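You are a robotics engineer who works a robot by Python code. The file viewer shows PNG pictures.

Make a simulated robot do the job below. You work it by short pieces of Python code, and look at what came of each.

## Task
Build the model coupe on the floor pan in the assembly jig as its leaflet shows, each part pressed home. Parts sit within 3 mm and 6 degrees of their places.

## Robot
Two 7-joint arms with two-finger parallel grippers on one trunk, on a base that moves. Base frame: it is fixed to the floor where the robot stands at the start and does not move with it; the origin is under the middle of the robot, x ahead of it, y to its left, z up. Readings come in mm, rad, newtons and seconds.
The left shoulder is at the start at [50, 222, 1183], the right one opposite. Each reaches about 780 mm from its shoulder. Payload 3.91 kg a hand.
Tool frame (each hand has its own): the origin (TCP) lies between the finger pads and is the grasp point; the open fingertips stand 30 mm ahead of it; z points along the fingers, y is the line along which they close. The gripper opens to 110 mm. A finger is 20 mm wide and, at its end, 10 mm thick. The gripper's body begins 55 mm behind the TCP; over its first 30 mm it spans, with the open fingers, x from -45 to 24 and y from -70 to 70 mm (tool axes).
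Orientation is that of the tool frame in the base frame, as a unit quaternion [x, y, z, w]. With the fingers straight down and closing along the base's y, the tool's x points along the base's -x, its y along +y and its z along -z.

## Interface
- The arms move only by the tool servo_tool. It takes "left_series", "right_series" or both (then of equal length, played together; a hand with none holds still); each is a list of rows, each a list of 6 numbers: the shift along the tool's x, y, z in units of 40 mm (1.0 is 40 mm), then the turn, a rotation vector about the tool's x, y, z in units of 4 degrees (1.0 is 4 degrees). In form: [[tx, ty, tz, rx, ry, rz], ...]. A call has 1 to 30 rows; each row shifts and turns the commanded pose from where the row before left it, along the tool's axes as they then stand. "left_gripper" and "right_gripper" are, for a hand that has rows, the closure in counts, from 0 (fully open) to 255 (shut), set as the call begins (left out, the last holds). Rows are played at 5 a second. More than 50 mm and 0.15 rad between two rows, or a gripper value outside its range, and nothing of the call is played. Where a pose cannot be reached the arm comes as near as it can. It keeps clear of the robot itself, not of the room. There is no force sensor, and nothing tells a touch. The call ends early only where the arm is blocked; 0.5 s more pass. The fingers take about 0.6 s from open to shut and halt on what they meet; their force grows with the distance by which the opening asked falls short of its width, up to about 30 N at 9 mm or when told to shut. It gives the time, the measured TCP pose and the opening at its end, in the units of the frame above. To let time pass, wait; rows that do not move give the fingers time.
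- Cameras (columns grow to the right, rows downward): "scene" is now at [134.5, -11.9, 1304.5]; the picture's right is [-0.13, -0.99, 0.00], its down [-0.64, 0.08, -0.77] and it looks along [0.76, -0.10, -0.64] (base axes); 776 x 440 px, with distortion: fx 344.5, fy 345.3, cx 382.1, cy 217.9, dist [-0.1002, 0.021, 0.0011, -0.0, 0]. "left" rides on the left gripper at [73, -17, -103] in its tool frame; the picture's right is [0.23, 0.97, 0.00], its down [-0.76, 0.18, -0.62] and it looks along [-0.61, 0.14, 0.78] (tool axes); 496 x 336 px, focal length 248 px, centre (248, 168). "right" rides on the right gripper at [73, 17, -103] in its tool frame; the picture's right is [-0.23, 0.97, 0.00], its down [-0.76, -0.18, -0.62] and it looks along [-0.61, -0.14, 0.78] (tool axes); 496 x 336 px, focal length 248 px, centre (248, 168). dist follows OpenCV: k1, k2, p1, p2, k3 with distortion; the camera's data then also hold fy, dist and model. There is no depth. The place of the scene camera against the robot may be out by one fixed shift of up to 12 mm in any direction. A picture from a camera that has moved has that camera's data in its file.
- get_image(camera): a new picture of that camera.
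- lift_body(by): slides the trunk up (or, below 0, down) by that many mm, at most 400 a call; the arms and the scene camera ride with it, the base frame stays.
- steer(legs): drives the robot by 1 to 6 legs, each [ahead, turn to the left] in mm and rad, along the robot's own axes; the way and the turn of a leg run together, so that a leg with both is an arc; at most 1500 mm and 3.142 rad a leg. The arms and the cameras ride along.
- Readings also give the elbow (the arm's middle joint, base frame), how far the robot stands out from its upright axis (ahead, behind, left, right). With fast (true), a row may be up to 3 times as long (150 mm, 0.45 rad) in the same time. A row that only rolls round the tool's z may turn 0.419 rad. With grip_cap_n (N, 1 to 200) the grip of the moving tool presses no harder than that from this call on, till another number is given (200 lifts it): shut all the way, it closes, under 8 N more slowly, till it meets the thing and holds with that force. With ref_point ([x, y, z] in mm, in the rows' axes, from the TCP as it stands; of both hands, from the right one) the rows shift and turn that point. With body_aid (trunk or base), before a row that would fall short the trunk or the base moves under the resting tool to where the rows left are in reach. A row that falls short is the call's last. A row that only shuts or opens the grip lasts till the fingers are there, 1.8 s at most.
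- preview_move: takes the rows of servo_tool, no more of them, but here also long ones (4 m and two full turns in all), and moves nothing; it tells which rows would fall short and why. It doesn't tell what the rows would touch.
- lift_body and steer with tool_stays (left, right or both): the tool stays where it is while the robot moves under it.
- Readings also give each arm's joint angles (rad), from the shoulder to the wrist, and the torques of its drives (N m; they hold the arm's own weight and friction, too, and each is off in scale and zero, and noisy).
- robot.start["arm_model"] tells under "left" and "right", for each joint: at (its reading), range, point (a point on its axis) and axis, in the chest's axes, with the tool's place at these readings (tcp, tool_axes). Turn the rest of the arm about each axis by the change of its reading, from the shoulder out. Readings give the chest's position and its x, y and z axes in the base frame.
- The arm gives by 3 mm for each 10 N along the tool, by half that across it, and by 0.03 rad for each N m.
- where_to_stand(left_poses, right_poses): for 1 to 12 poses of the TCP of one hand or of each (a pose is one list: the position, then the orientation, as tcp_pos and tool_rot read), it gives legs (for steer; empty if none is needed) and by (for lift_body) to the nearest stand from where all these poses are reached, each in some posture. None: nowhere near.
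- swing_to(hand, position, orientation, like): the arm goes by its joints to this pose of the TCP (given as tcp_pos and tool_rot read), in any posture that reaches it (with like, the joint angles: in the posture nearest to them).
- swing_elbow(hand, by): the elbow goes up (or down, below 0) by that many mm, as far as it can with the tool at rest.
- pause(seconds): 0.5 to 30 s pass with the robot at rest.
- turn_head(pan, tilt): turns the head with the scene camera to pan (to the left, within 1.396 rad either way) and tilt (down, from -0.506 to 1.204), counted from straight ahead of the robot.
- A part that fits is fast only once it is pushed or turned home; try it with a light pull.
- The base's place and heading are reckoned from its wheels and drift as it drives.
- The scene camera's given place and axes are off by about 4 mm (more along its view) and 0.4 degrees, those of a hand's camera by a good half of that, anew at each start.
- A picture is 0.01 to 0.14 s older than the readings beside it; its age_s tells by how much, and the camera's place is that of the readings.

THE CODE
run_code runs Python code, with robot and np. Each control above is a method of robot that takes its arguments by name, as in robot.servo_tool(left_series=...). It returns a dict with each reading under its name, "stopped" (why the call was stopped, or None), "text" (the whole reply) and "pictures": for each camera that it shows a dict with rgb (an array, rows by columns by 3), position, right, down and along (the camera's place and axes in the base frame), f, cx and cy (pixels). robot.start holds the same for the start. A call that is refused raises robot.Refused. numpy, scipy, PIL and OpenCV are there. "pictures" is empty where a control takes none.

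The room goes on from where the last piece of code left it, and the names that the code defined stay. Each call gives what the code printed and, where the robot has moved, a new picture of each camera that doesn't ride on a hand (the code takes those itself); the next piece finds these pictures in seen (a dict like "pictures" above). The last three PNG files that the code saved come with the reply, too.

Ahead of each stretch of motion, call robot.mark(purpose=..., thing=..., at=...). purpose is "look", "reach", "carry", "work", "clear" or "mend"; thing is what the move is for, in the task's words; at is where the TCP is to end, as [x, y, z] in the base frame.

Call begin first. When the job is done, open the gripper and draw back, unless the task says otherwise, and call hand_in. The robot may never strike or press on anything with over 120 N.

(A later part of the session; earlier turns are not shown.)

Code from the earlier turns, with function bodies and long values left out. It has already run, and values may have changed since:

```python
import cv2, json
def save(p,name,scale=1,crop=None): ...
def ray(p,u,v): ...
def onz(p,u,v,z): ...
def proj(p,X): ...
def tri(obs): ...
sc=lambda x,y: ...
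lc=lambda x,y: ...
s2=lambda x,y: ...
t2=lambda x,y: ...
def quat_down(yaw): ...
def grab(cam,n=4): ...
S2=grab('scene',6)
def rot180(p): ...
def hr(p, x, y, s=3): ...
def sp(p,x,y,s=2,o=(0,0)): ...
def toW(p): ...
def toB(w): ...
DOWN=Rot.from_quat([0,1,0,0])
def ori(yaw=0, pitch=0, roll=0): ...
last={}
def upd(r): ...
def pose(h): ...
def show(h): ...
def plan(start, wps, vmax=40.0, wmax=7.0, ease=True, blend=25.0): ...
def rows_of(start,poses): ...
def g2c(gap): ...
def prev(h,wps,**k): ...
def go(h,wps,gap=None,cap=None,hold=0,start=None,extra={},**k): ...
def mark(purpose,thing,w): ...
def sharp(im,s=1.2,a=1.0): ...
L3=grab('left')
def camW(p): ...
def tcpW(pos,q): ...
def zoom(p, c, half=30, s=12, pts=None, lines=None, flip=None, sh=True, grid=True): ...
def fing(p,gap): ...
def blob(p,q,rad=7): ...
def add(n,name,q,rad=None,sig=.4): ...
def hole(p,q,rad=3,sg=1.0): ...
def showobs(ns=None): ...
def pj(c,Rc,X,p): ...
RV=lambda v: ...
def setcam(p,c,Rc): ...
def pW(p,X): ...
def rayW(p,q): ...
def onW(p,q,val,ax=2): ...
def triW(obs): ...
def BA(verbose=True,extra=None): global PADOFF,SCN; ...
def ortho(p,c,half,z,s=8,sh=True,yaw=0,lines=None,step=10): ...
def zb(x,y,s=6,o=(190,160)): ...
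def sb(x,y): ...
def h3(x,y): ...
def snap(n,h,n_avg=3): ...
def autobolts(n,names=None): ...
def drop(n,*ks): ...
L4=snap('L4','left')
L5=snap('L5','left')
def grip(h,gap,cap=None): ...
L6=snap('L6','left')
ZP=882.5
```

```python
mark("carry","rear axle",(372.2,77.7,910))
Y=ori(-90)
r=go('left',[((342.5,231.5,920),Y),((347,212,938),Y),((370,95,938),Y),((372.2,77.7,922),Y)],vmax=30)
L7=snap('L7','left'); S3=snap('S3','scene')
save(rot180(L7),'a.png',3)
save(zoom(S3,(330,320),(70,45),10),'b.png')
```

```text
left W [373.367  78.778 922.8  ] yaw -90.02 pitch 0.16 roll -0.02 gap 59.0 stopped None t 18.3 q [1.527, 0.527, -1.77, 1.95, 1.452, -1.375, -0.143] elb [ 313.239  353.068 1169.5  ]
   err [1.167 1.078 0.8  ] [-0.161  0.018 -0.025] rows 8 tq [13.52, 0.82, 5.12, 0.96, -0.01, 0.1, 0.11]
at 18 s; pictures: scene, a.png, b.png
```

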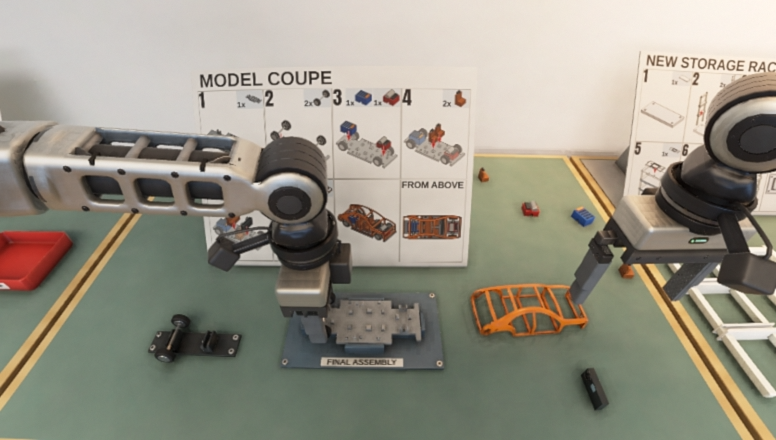

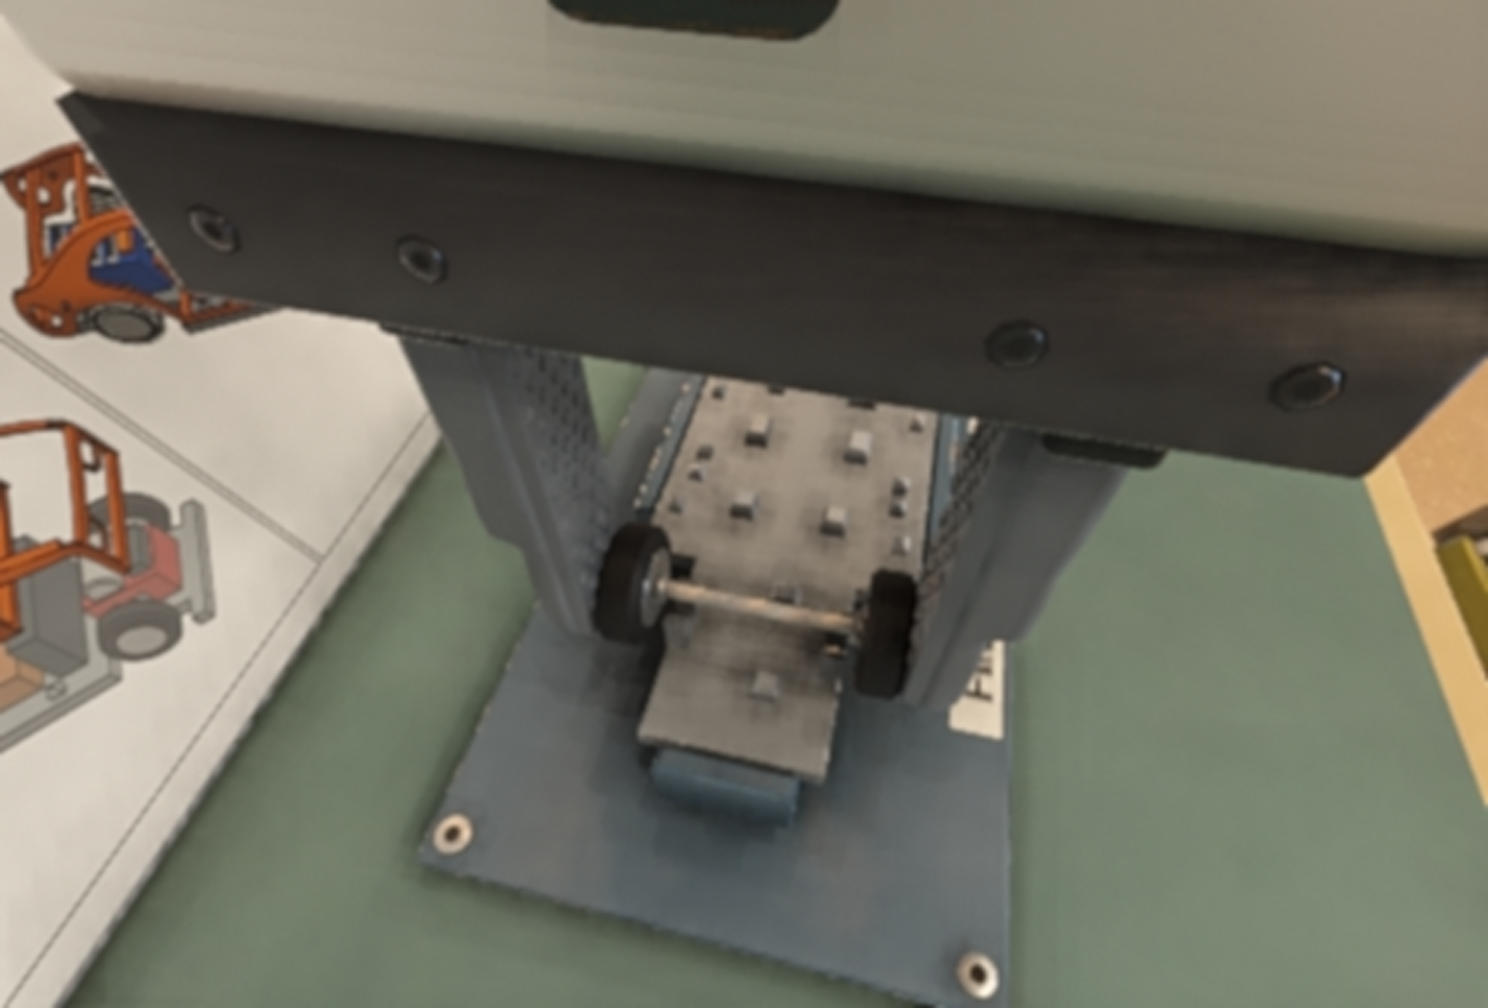

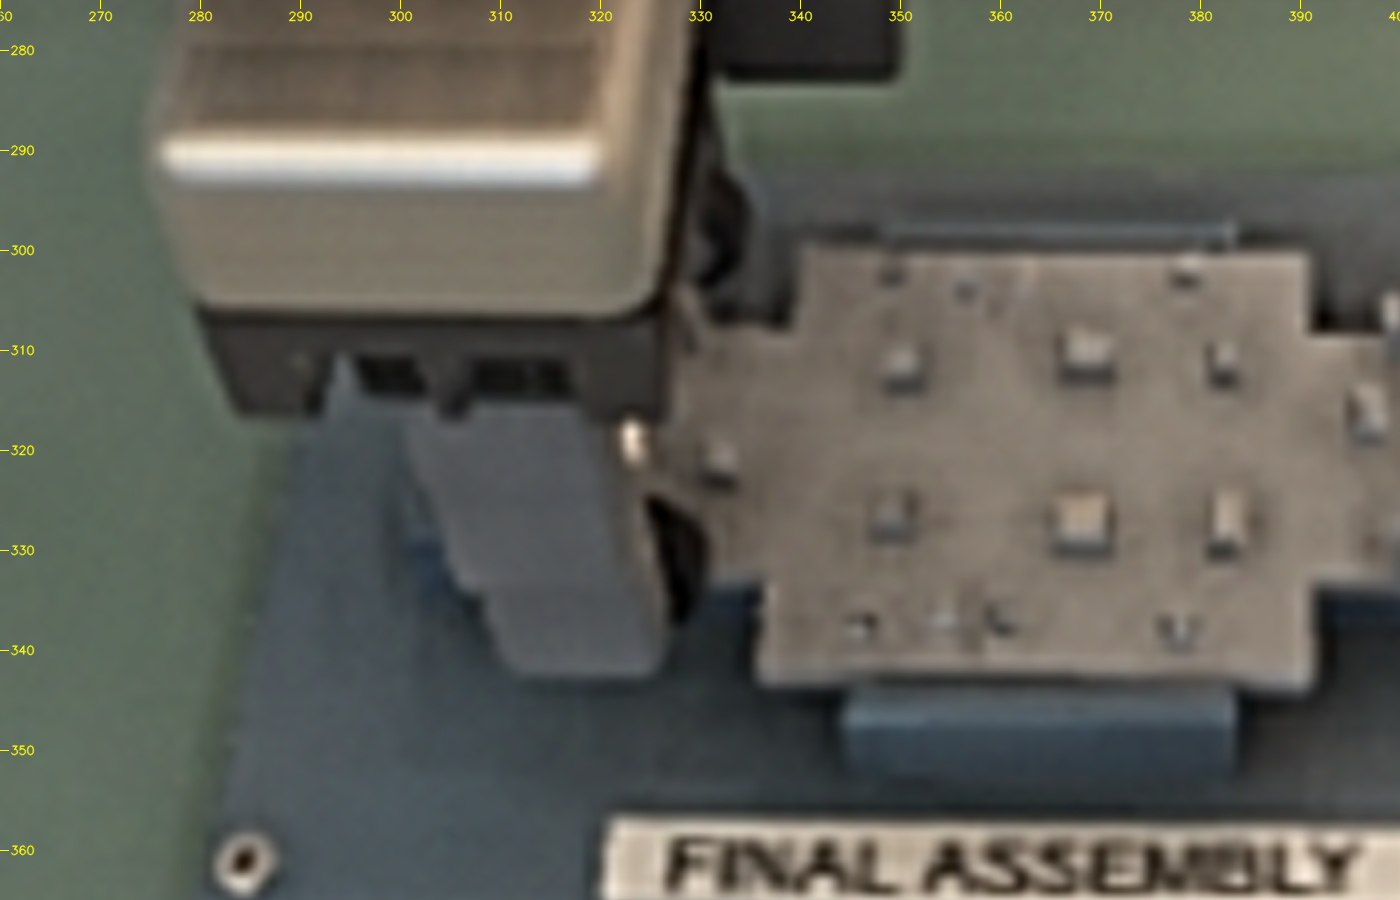

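```python
autobolts('L7',['jBL','jFL']); autobolts('L6',['rBR','rFR'])
BA()
ZP=882.6
def outline(cu=372.2,cv=25.8,z=None):
    z=ZP if z is None else z
    h=[(76.7,18.7),(33.2,18.7),(33.2,32),(-38.7,32),(-38.7,18.7),(-70.5,18.7),(-70.5,28.5),(-76.7,28.5)]
    P=[(cu+b,cv+a,z) for a,b in h]+[(cu-b,cv+a,z) for a,b in h[::-1]]
    return np.array(P+P[:1])
save(np.vstack([ortho(p,(372,55),(40,55),ZP,9,lines=[outline()]) for p in (L7,L3)]),'a.png')
t,Rt=L7['tcp']; ax=np.array([t+Rt.apply([-.3,y,22.8]) for y in(-20,20)]); print(ax)
save(zoom(L7,(245,130),(70,45),10,lines=[pW(L7,ax),(pW(L7,[[353,77.4,ZP+4],[391,77.4,ZP+4]]),(255,0,0))]),'b.png')
```

```text
jBL [ 1.61 -1.21]; jFL [ 1.16 -1.7 ]; 
rBR [ 0.51 -0.22]; rFR [ 0.51 -0.23]; 
cost 6.624283276423719 mountL [ 1.13  1.4  -1.01  0.05  0.16 -0.05] mountR [ 1.33  0.97  1.28  0.09 -0.02 -0.04] pad 1.89 scene [-1.91 -0.89 -4.08 -0.18  0.12  0.23]
sd [0.53 0.47 0.66 0.13 0.14 0.1  0.67 0.64 0.76 0.24 0.2  0.11 0.29 3.25 2.98 2.8  0.34 0.27 0.2 ]
   L2 dpose [-0.09 -0.06  0.02  0.02  0.03  0.03]
   L3 dpose [ 0.26  0.26 -0.05 -0.01 -0.01 -0.03]
   L4 dpose [ 0.11  0.14  0.05 -0.01  0.   -0.02]
   L6 dpose [-0.07 -0.02  0.01  0.   -0.    0.  ]
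   L7 dpose [-0.19 -0.3   0.01  0.02 -0.02 -0.01]
   R2 dpose [-0.01 -0.03 -0.03  0.01  0.    0.  ]
   S2 dpose [-0.12 -0.06 -0.25 -0.02  0.02  0.03]
  finger left [ 0.1  -0.23 -0.08  0.36 -0.1  -0.58  0.14  0.28]
  finger right [ 0.07 -0.22 -0.09  0.21  0.07 -0.05 -0.02  0.05]
   L2 {'jBL': (0.0, 0.1), 'jBR': (-0.1, -0.1), 'rBL': (-0.1, 0.1), 'rFL': (0.1, -0.0), 'rBR': (0.0, -0.1), 'rFR': (0.0, -0.0)}
   L3 {'jBL': (0.0, -0.2), 'jBR': (0.1, 0.1), 'jFL': (0.0, 0.2), 'rBR': (0.0, -0.1), 'rFR': (-0.0, 0.0)}
   L4 {'jBL': (0.2, -0.0), 'jFL': (-0.2, 0.0), 'rBR': (0.1, 0.0), 'rFR': (-0.0, -0.0)}
   L6 {'rBR': (-0.0, 0.0), 'rFR': (-0.0, 0.0)}
   L7 {'jBL': (-0.1, 0.0), 'jFL': (-0.0, 0.1)}
   R2 {'jBR': (-0.0, -0.0)}
   S2 {'jFL': (-0.1, 0.0), 'jBR': (0.0, 0.1), 'jBL': (0.1, 0.0), 'rBL': (-0.1, 0.1), 'rFL': (0.1, -0.1), 'rBR': (0.0, -0.1), 'rFR': (0.0, -0.1)}
jBL [424.59 125.27 867.47] [0.36 0.38 0.7 ]
jBR [424.1  -73.36 867.47] [0.6  0.61 0.7 ]
jFL [320.27 125.47 867.45] [0.33 0.39 0.69]
rBL [353.43 313.92 867.65] [0.61 0.78 0.72]
rBR [352.48 200.48 867.64] [0.32 0.42 0.71]
rFL [332.85 313.4  867.64] [0.59 0.77 0.72]
rFR [332.51 200.57 867.64] [0.32 0.43 0.71]
[[353.35   78.411 900.016]
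 [393.35   78.399 899.986]]
at 18 s; pictures: a.png, b.png
```

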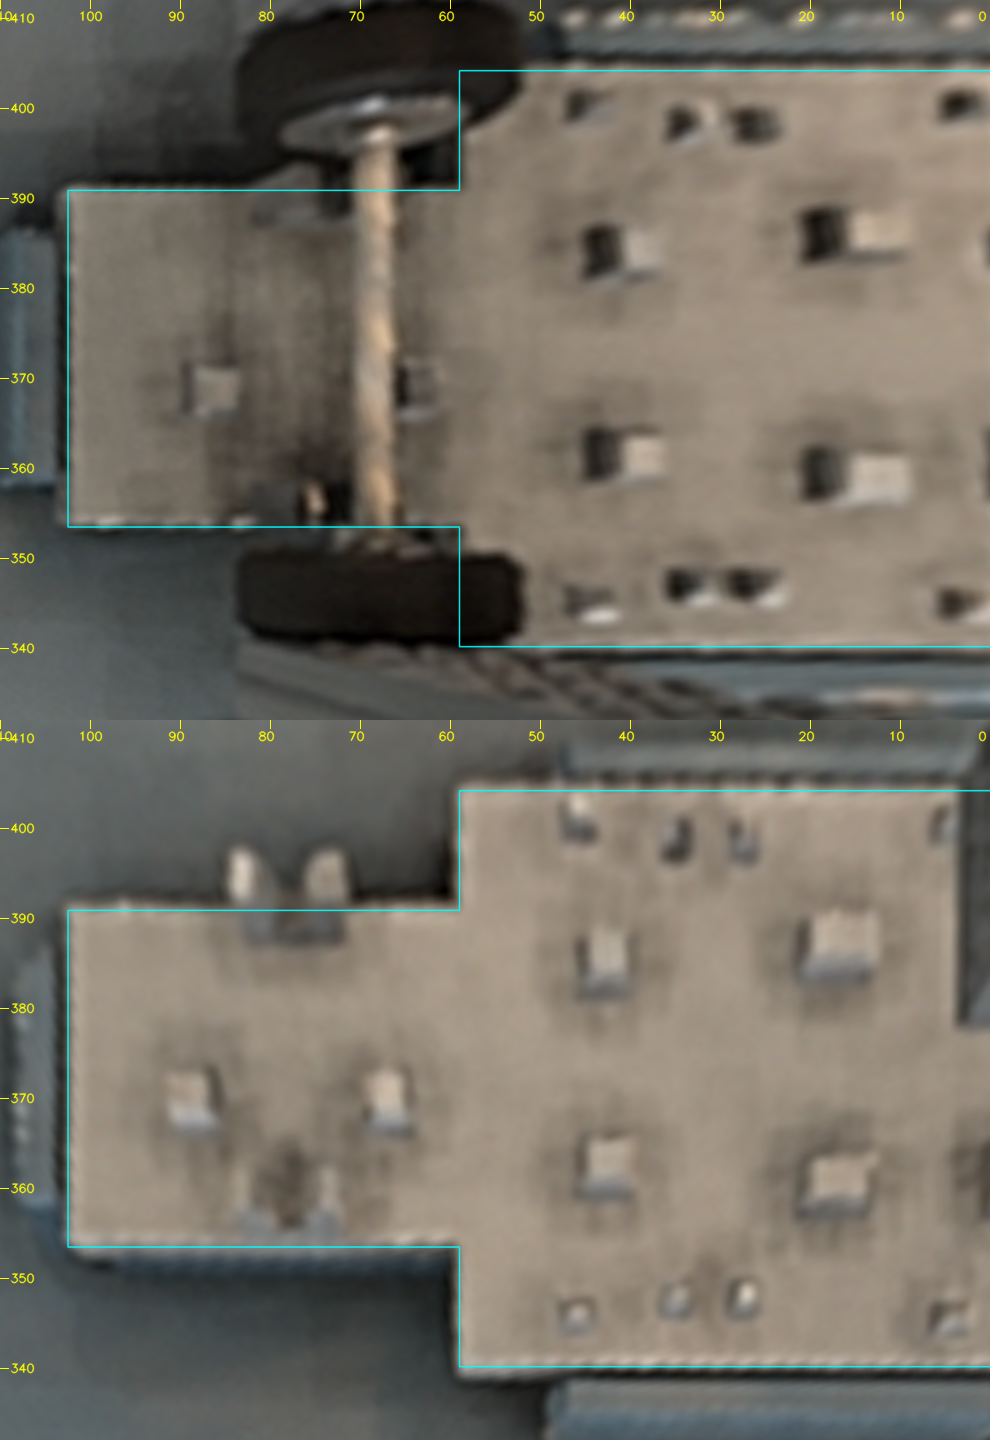

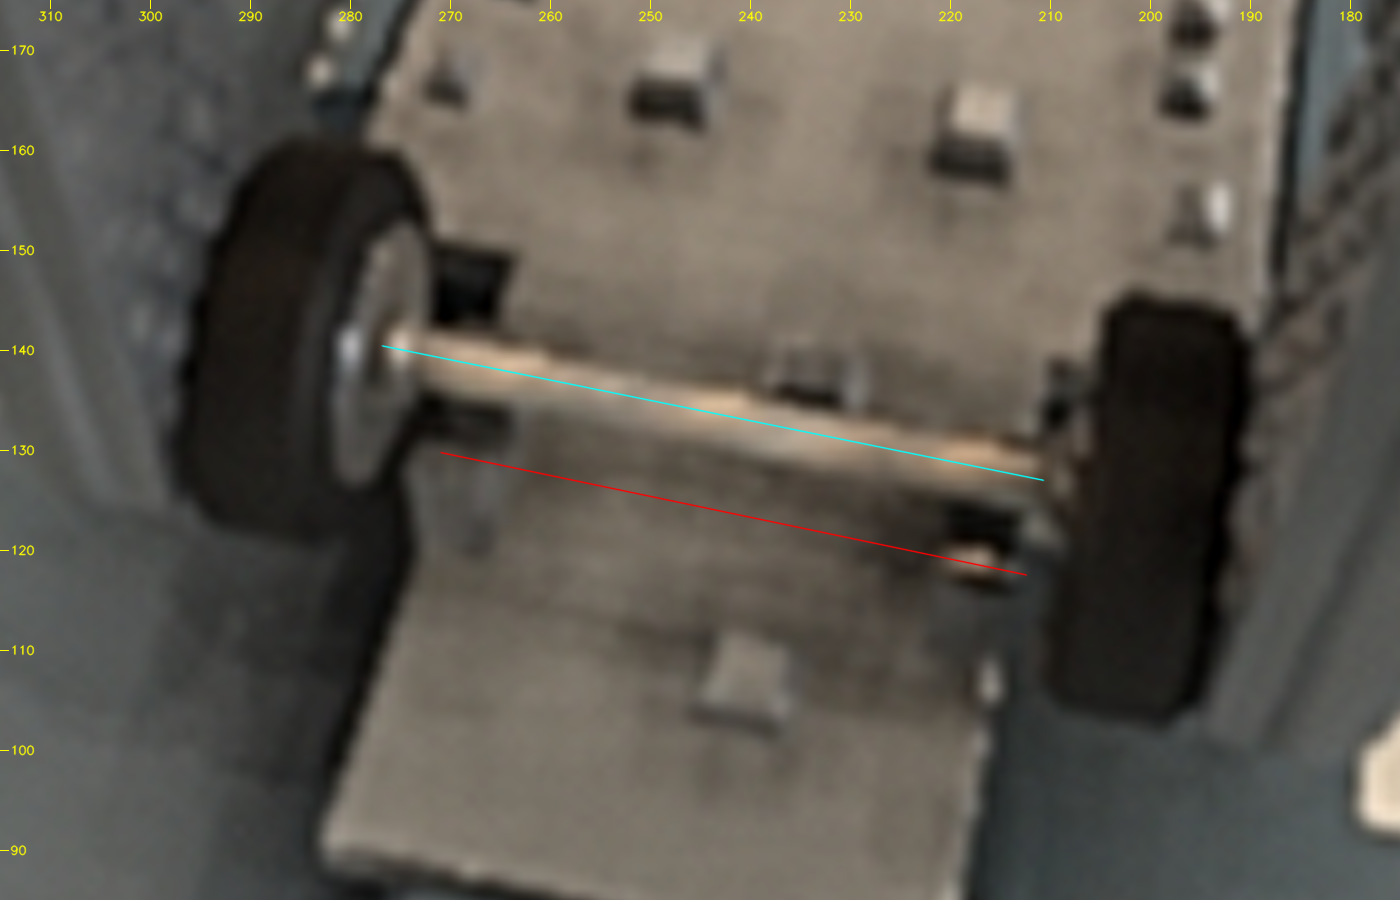

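```python
ZP=882.2
def rel(h,d,n=1,gap=None,rot=None,hold=0,quiet=False):
    p,R=pose(h); row=(R.inv().apply(np.array(d,float))/40/n).tolist()+([0,0,0] if rot is None else (R.inv().apply(rot)/4/n).tolist())
    a={h+'_series':[row]*n+[[0]*6]*hold}
    if gap is not None: a[h+'_gripper']=g2c(gap)
    r=upd(robot.servo_tool(**a)); q,R2=pose(h); e=(R2*DOWN.inv()).as_euler('ZYX',degrees=True)
    print(h,'asked',np.round(d,1),'moved',(q-p).round(1),'now',q.round(1),'ypr',(e*[1,-1,1]).round(2),'gap',last[h+'_finger_gap'],last['stopped'],'tq',last[h+'_joint torques'])
    return r
rel('left',(-.6,-.6,-10.5),3)
L8=snap('L8','left')
mark("work","rear axle",(372.7,78.1,908))
rel('left',(0,0,-3.5),2)
L9=snap('L9','left')
save(np.vstack([zoom(p,(245,130),(70,35),10) for p in (L8,L9)]),'a.png')
```

```text
left asked [ -0.6  -0.6 -10.5] moved [-0.5 -1.4 -9. ] now [372.8  77.4 913.8] ypr [-90.02   0.16  -0.02] gap 59.0 None tq [12.54, 0.43, 4.07, -0.15, -0.14, 0.21, 0.17]
left asked [ 0.   0.  -3.5] moved [-0.1 -0.1 -0.3] now [372.7  77.3 913.5] ypr [-90.03   0.34   0.13] gap 59.0 None tq [10.13, 0.16, 3.01, -0.6, -0.28, 0.37, 0.1]
at 20 s; pictures: scene, a.png
```

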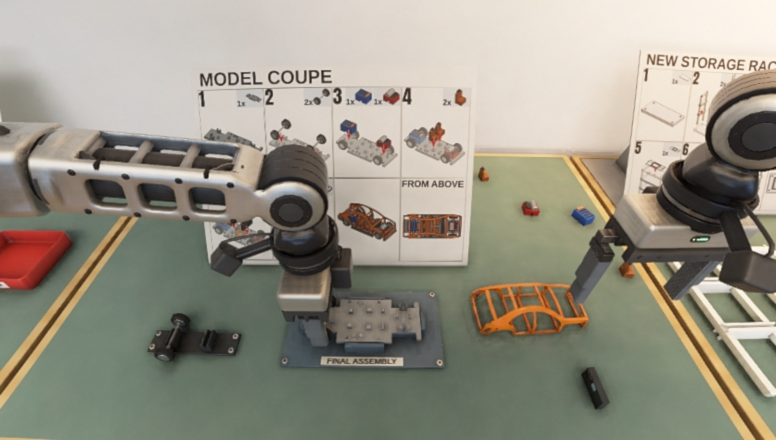

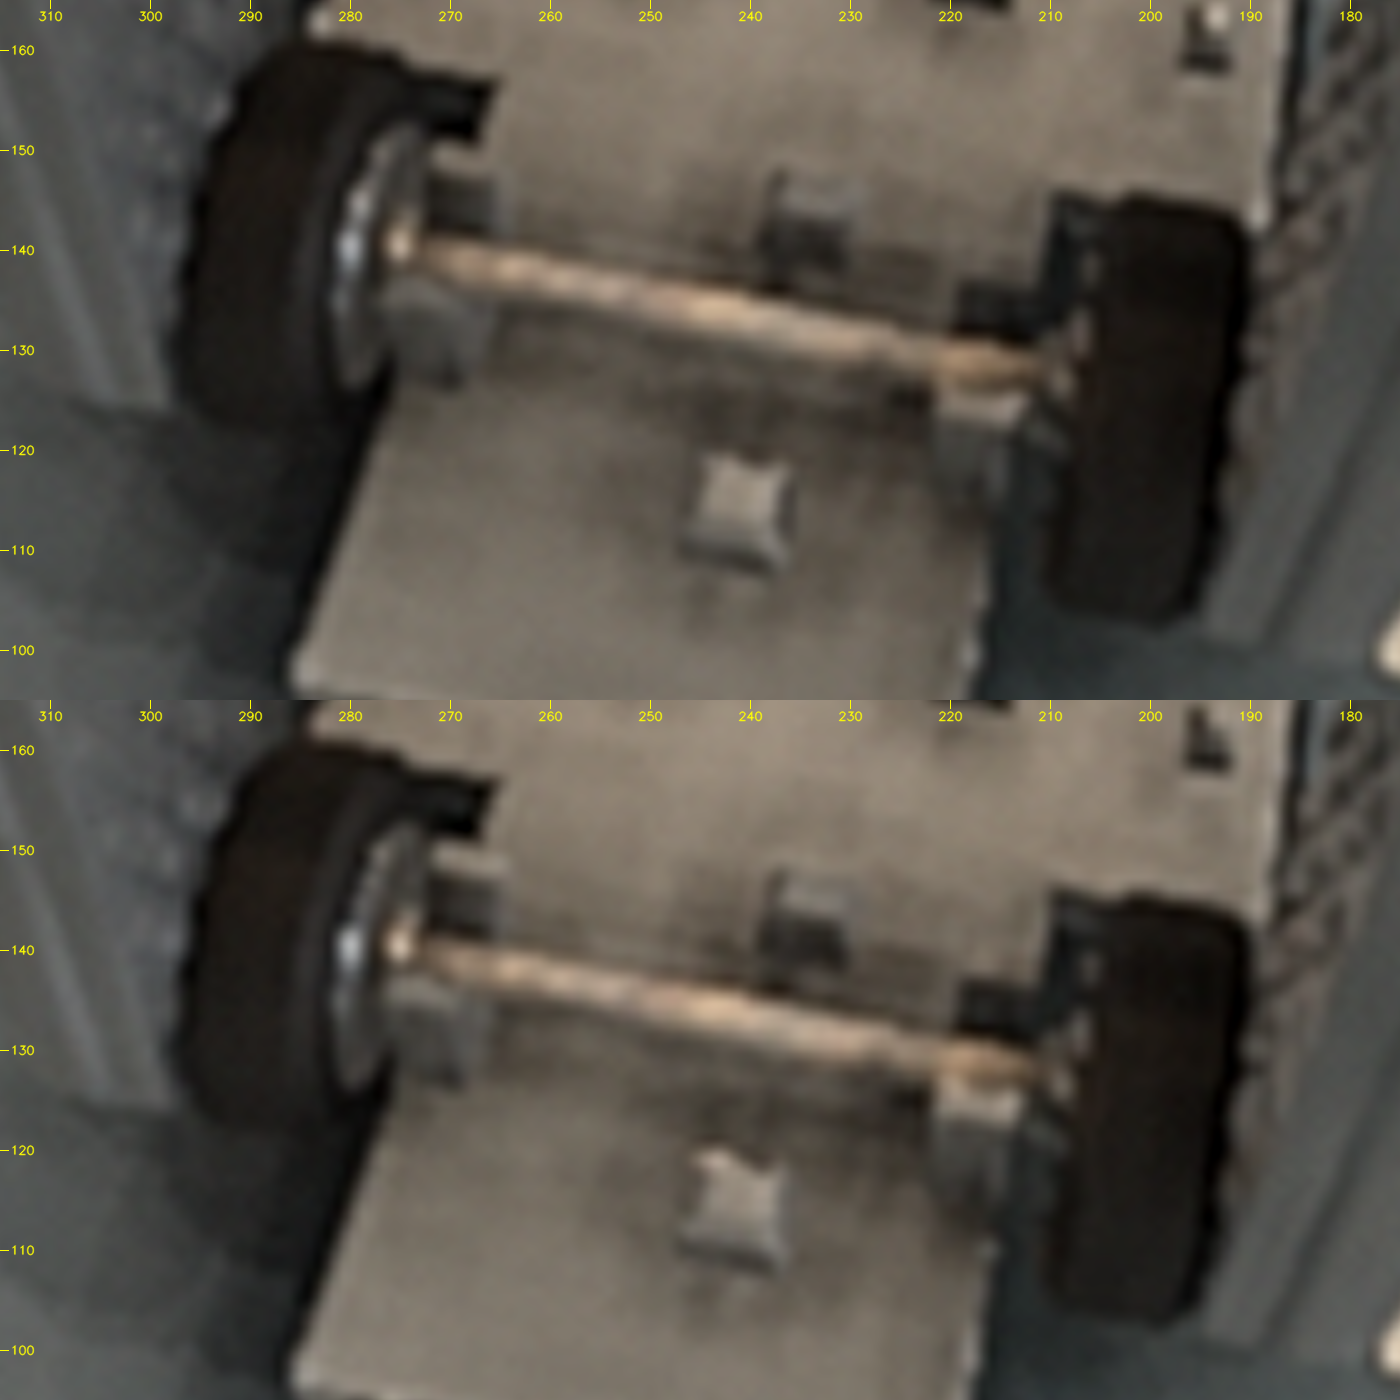

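```python
def vplane(p,ax,val,c,half,s=20,lines=None,step=2):
    # picture warped on the vertical plane (ax=0: u=val, horizontal is -v ; ax=1: v=val, horizontal is -u)
    hh,hz=half; H,W=int(2*hz*s),int(2*hh*s); yy,xx=np.mgrid[:H,:W]
    a=c[0]+hh-xx.ravel()/s; z=c[1]+hz-yy.ravel()/s
    X=np.stack([np.full(a.shape,val),a,z],1) if ax==0 else np.stack([a,np.full(a.shape,val),z],1)
    q=pW(p,X).astype(np.float32).reshape(H,W,2); out=cv2.remap(sharp(p['rgb']),q[...,0],q[...,1],cv2.INTER_CUBIC)
    for v in range(int((c[0]-hh)//5*5),int(c[0]+hh)+1,5):
        x=int(round((hh-(v-c[0]))*s)); cv2.line(out,(x,0),(x,8),(255,255,0),1); cv2.putText(out,str(v),(x-12,20),0,.4,(255,255,0),1,cv2.LINE_AA)
    for u in range(int((c[1]-hz)//step*step),int(c[1]+hz)+1,step):
        y=int(round((hz-(u-c[1]))*s)); cv2.line(out,(0,y),(8,y),(255,255,0),1); cv2.putText(out,str(u),(10,y+4),0,.4,(255,255,0),1,cv2.LINE_AA)
    return out
save(np.vstack([np.hstack([vplane(L3,0,u,(v,890),(16,14),20) for v in (77.6,-28.4)]) for u in (387.6,353.7)]),'a.png')
save(np.hstack([zoom(L5,(455,220),(42,35),9),zoom(L7,(455,140),(42,35),9)]),'b.png')
print(onW(L9,(275,140.6),391.6,0),onW(L9,(243,134),372.6,0), L9['W'][0])
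```

```text
[391.6    77.505 891.914] [372.6    74.828 887.228] [ 356.867  151.998 1017.052]
at 20 s; pictures: a.png, b.png
```

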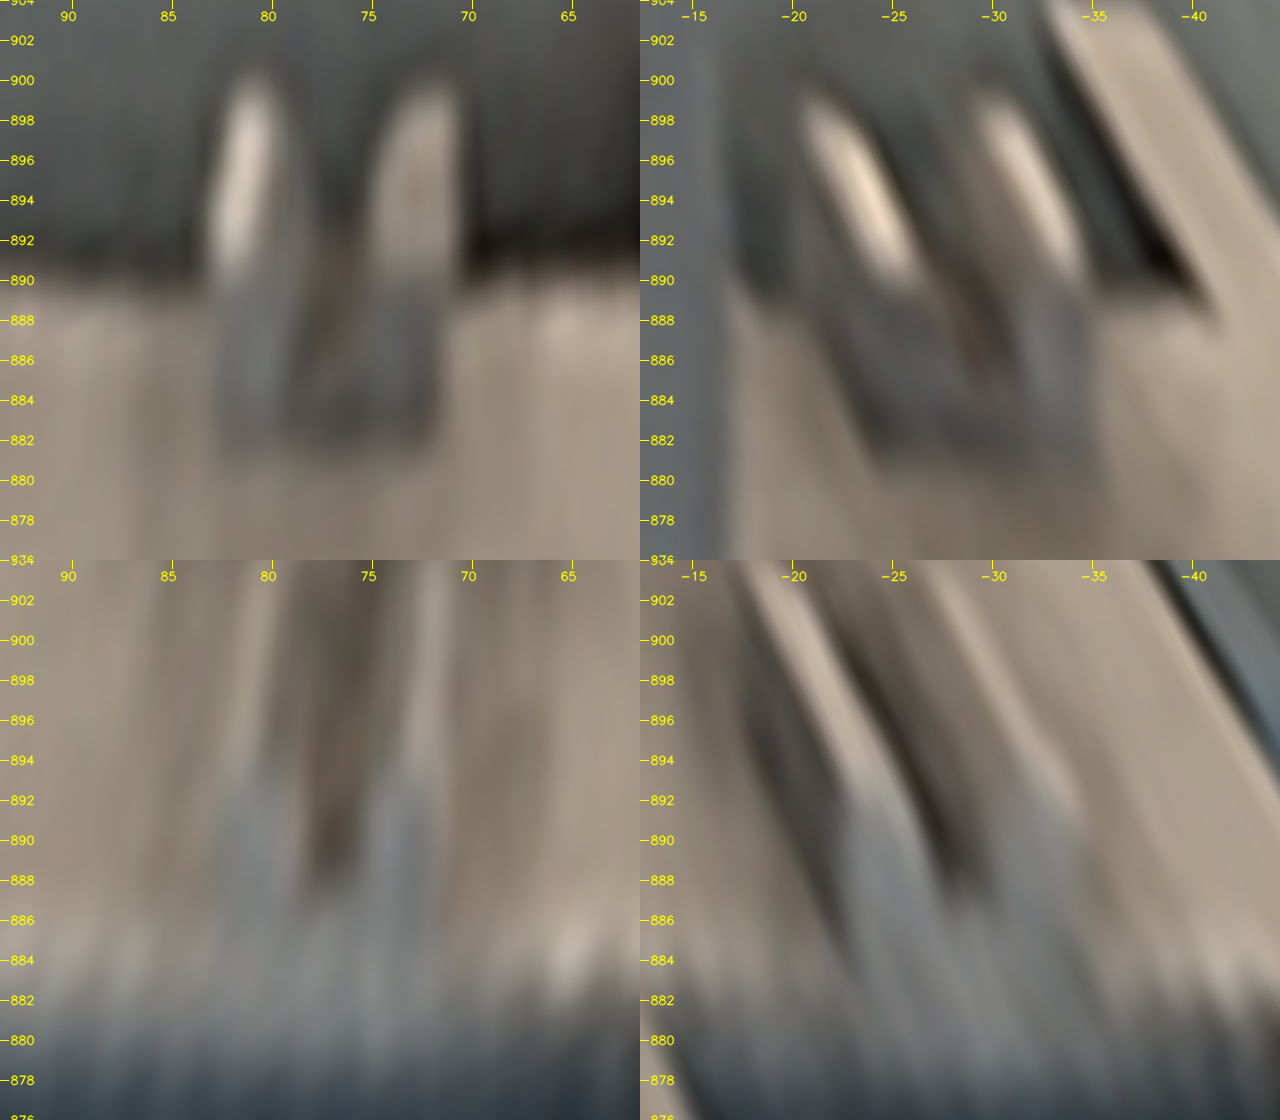

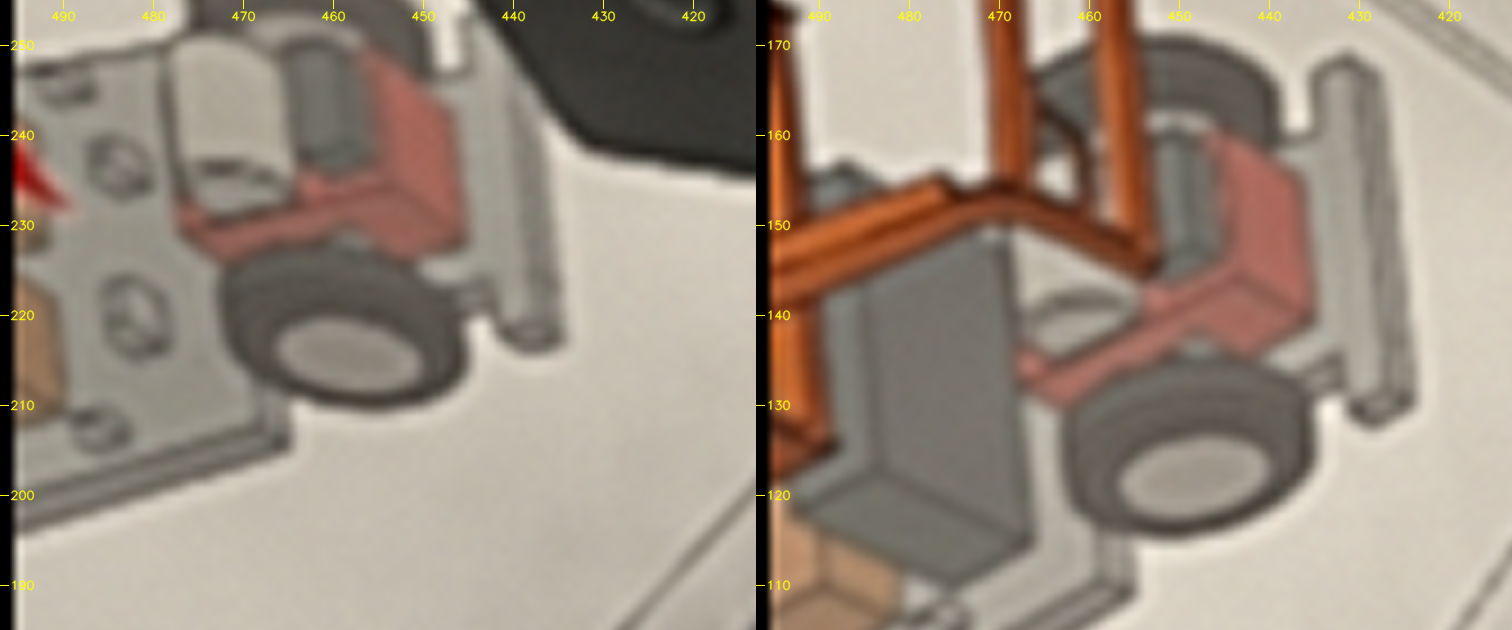

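```python
rel('left',(0,0,-4),2)
L10=snap('L10','left')
save(np.vstack([zoom(p,(245,130),(70,35),10) for p in (L9,L10)]),'a.png')
```

```text
left asked [ 0  0 -4] moved [ 0.1 -0.1 -0.2] now [372.8  77.2 913.3] ypr [-90.03   0.29   0.38] gap 59.0 None tq [6.86, -0.46, 1.03, -0.42, -0.02, 0.74, 0.06]
at 21 s; pictures: scene, a.png
```

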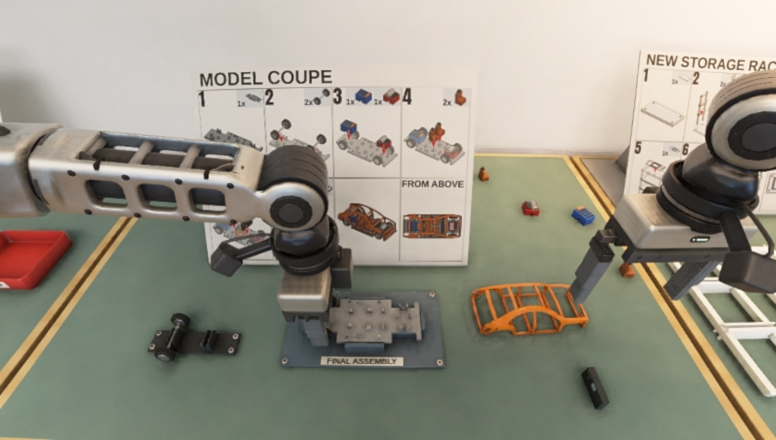

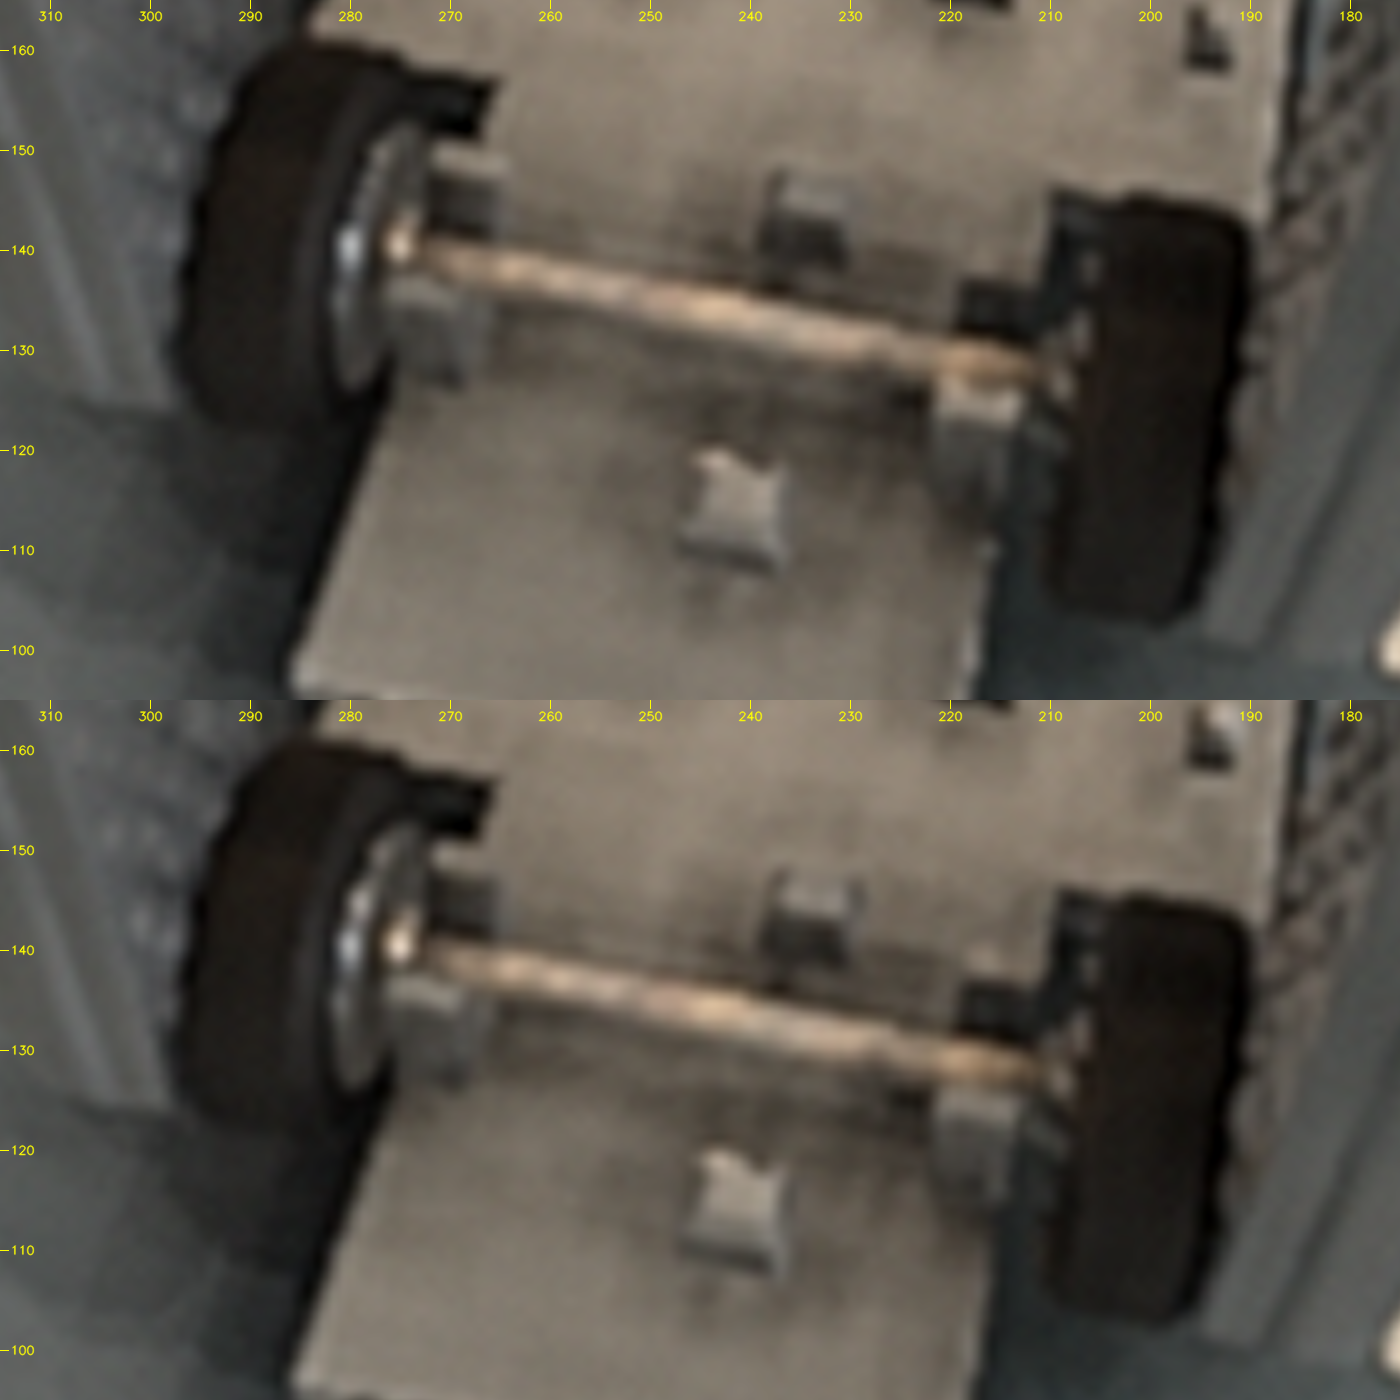

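```python
rel('left',(0,0,11),3)
L11=snap('L11','left')
save(np.vstack([zoom(p,(245,130),(70,35),10) for p in (L10,L11)]),'a.png')
```

```text
left asked [ 0  0 11] moved [-0.1  0.3  3.5] now [372.7  77.5 916.8] ypr [-90.11   0.34   0.13] gap 59.0 None tq [13.53, 0.45, 4.49, 0.19, 0.07, -0.03, 0.08]
at 22 s; pictures: scene, a.png
```

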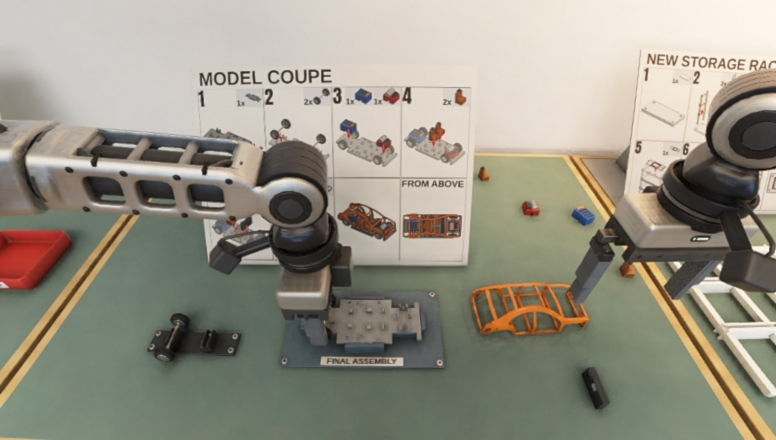

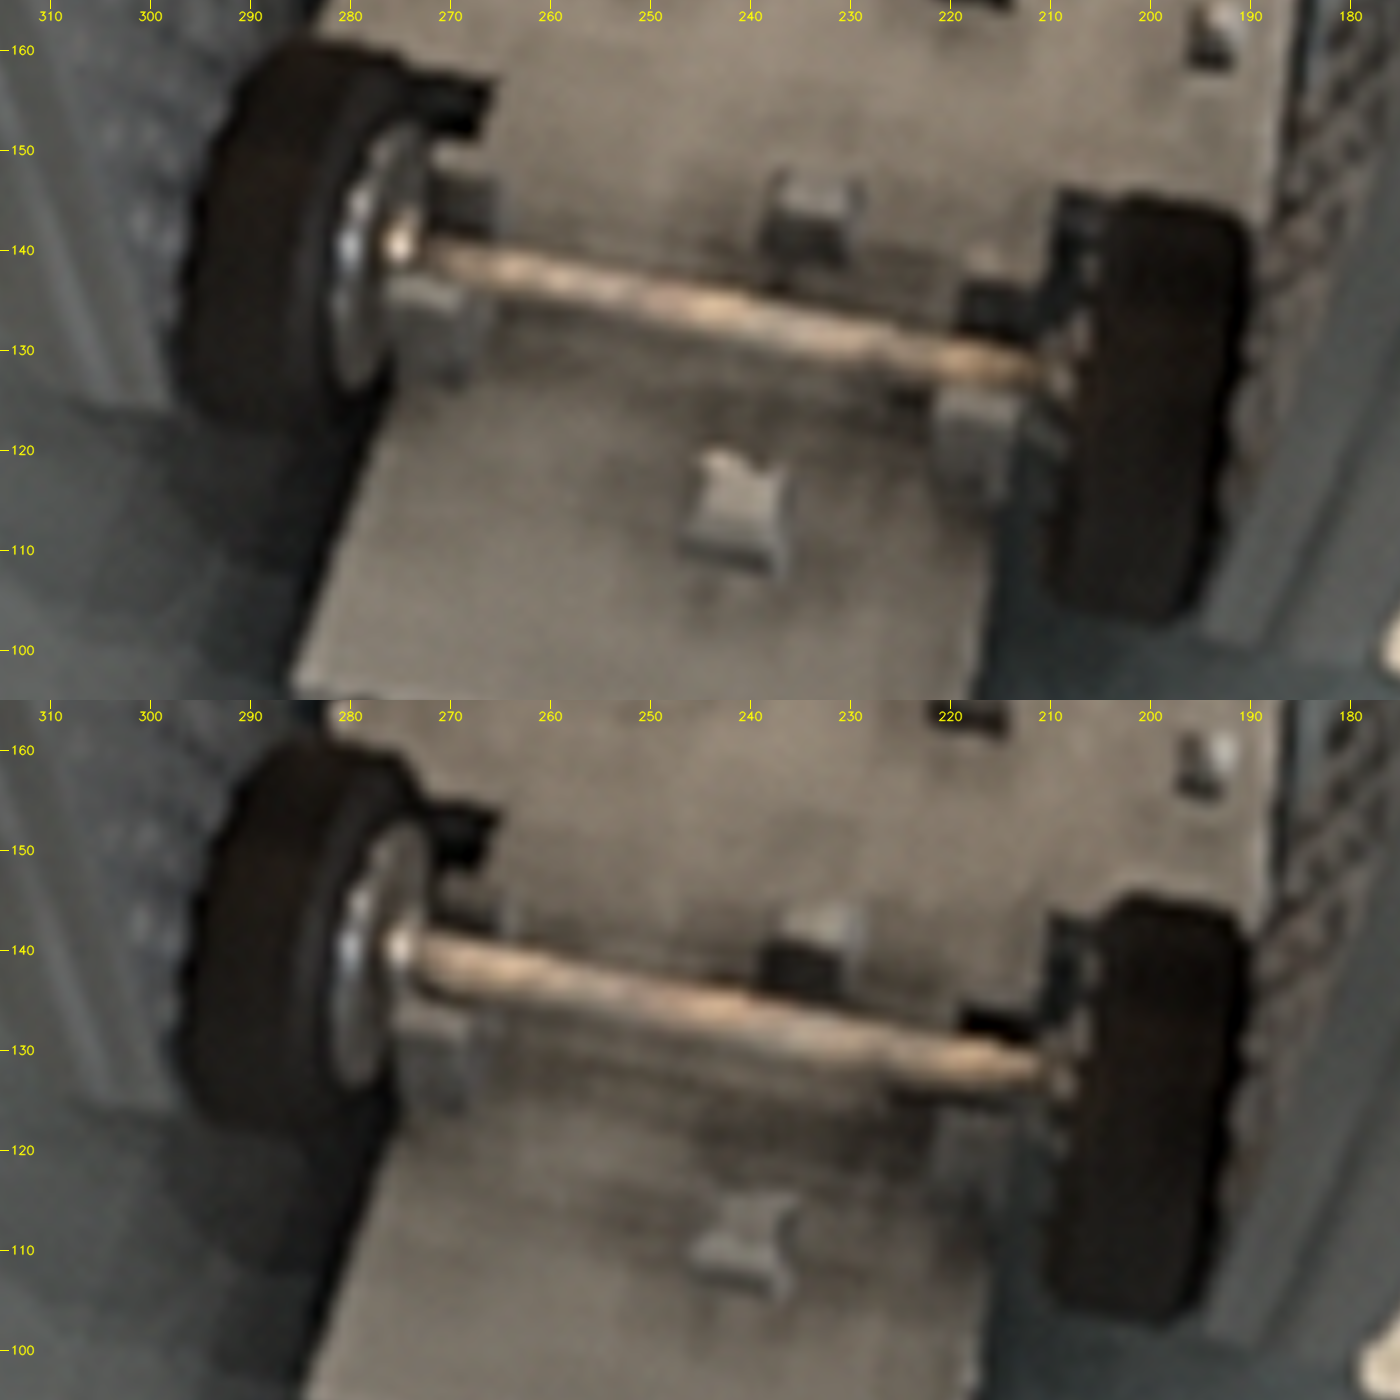

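```python
for n in ('L8','L10','L11'): autobolts(n,['jBL','jFL'])
import io,contextlib
def BAq():
    f=io.StringIO()
    with contextlib.redirect_stdout(f): BA()
    return f.getvalue().split('\n')
o=BAq(); print('\n'.join([l for l in o if l.startswith(('cost','j')) or 'dpose' in l]))
a=ortho(L10,(372.6,77.5),(33,16),890.1,14,step=5); b=ortho(L11,(372.6,77.5),(33,16),893.6,14,step=5); c=ortho(L7,(372.6,77.5),(33,16),892.3,14,step=5); d=ortho(L4,(342.5,281.4),(33,12),879.2,14,step=5)
save(np.hstack([a,b,c,d]),'a.png')
```

```text
jBL [0.27 1.35]; jFL [0.68 1.31]; 
jBL [0.05 1.45]; jFL [0.66 1.41]; 
jBL [1.25 0.92]; jFL [1.51 0.63]; 
cost 9.004162867797717 mountL [ 1.35  1.32 -1.07 -0.01  0.17 -0.1 ] mountR [ 1.48  1.15  1.25  0.04 -0.07 -0.03] pad 1.95 scene [-1.85 -1.04 -3.9  -0.16  0.12  0.2 ]
   L10 dpose [-0.06  0.3  -0.01  0.01  0.01 -0.02]
   L11 dpose [-0.45 -0.09 -0.06  0.03 -0.01 -0.03]
   L2 dpose [-0.1  -0.09  0.03  0.03  0.04  0.04]
   L3 dpose [ 0.42  0.14 -0.08 -0.01 -0.02 -0.02]
   L4 dpose [ 0.21  0.1   0.09 -0.02 -0.   -0.02]
   L6 dpose [ 0.02 -0.05  0.04 -0.   -0.   -0.  ]
   L7 dpose [ 0.03 -0.55  0.09 -0.   -0.02  0.01]
   L8 dpose [-0.1   0.24 -0.06  0.01  0.01 -0.01]
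   R2 dpose [ 0.04 -0.06 -0.02  0.01 -0.    0.01]
   S2 dpose [-0.12 -0.06 -0.24 -0.02  0.02  0.03]
jBL [424.83 125.03 867.59] [0.3  0.34 0.65]
jBR [424.37 -73.57 867.58] [0.54 0.57 0.65]
jFL [320.44 125.25 867.56] [0.27 0.34 0.64]
at 22 s; pictures: a.png
```

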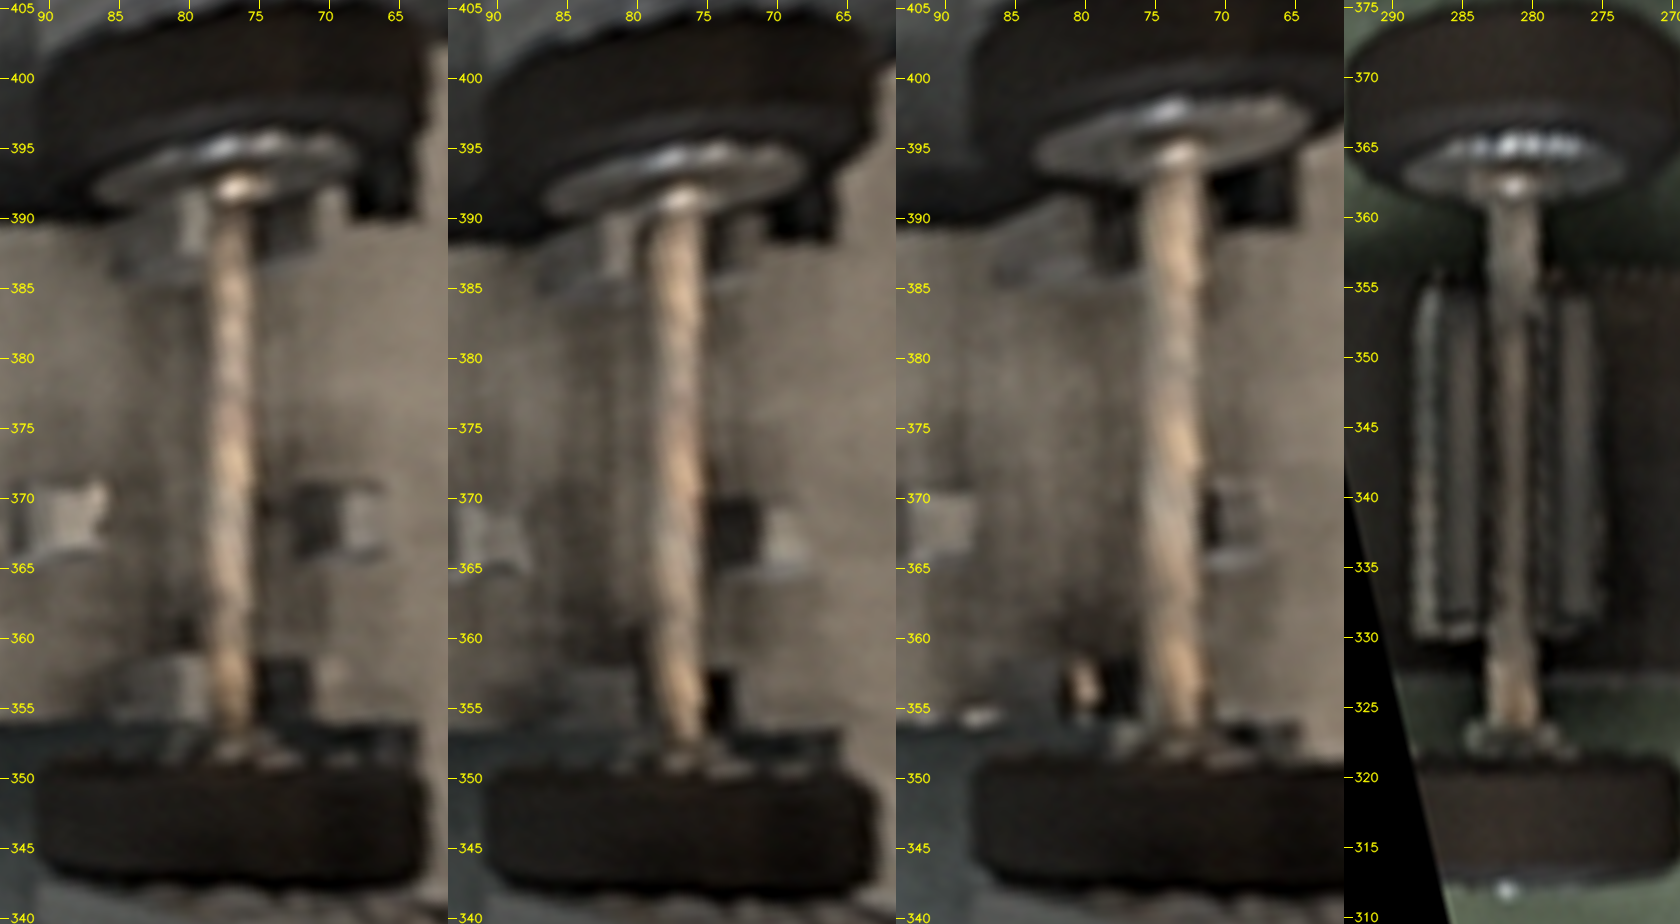

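```python
mark("work","rear axle",(372.8,77.3,911))
rel('left',(0.1,-0.2,-13),4)
if pose('left')[0][2]>912.3:
    rel('left',(0,0,-2.5),2)
L12=snap('L12','left')
save(np.vstack([zoom(p,(245,130),(70,35),10) for p in (L10,L12)]),'a.png')
```

```text
left asked [  0.1  -0.2 -13. ] moved [-0.5  0.2 -2.6] now [372.2  77.7 914.2] ypr [-90.12   0.29   0.38] gap 59.0 None tq [5.55, -0.85, 0.28, -1.13, -0.54, 0.83, 0.06]
left asked [ 0.   0.  -2.5] moved [ 0.2 -0.1 -0.1] now [372.4  77.6 914.1] ypr [-89.95   0.38   0.45] gap 59.0 None tq [4.25, -1.41, -1.32, -0.61, -0.19, 0.99, 0.05]
at 23 s; pictures: scene, a.png
```

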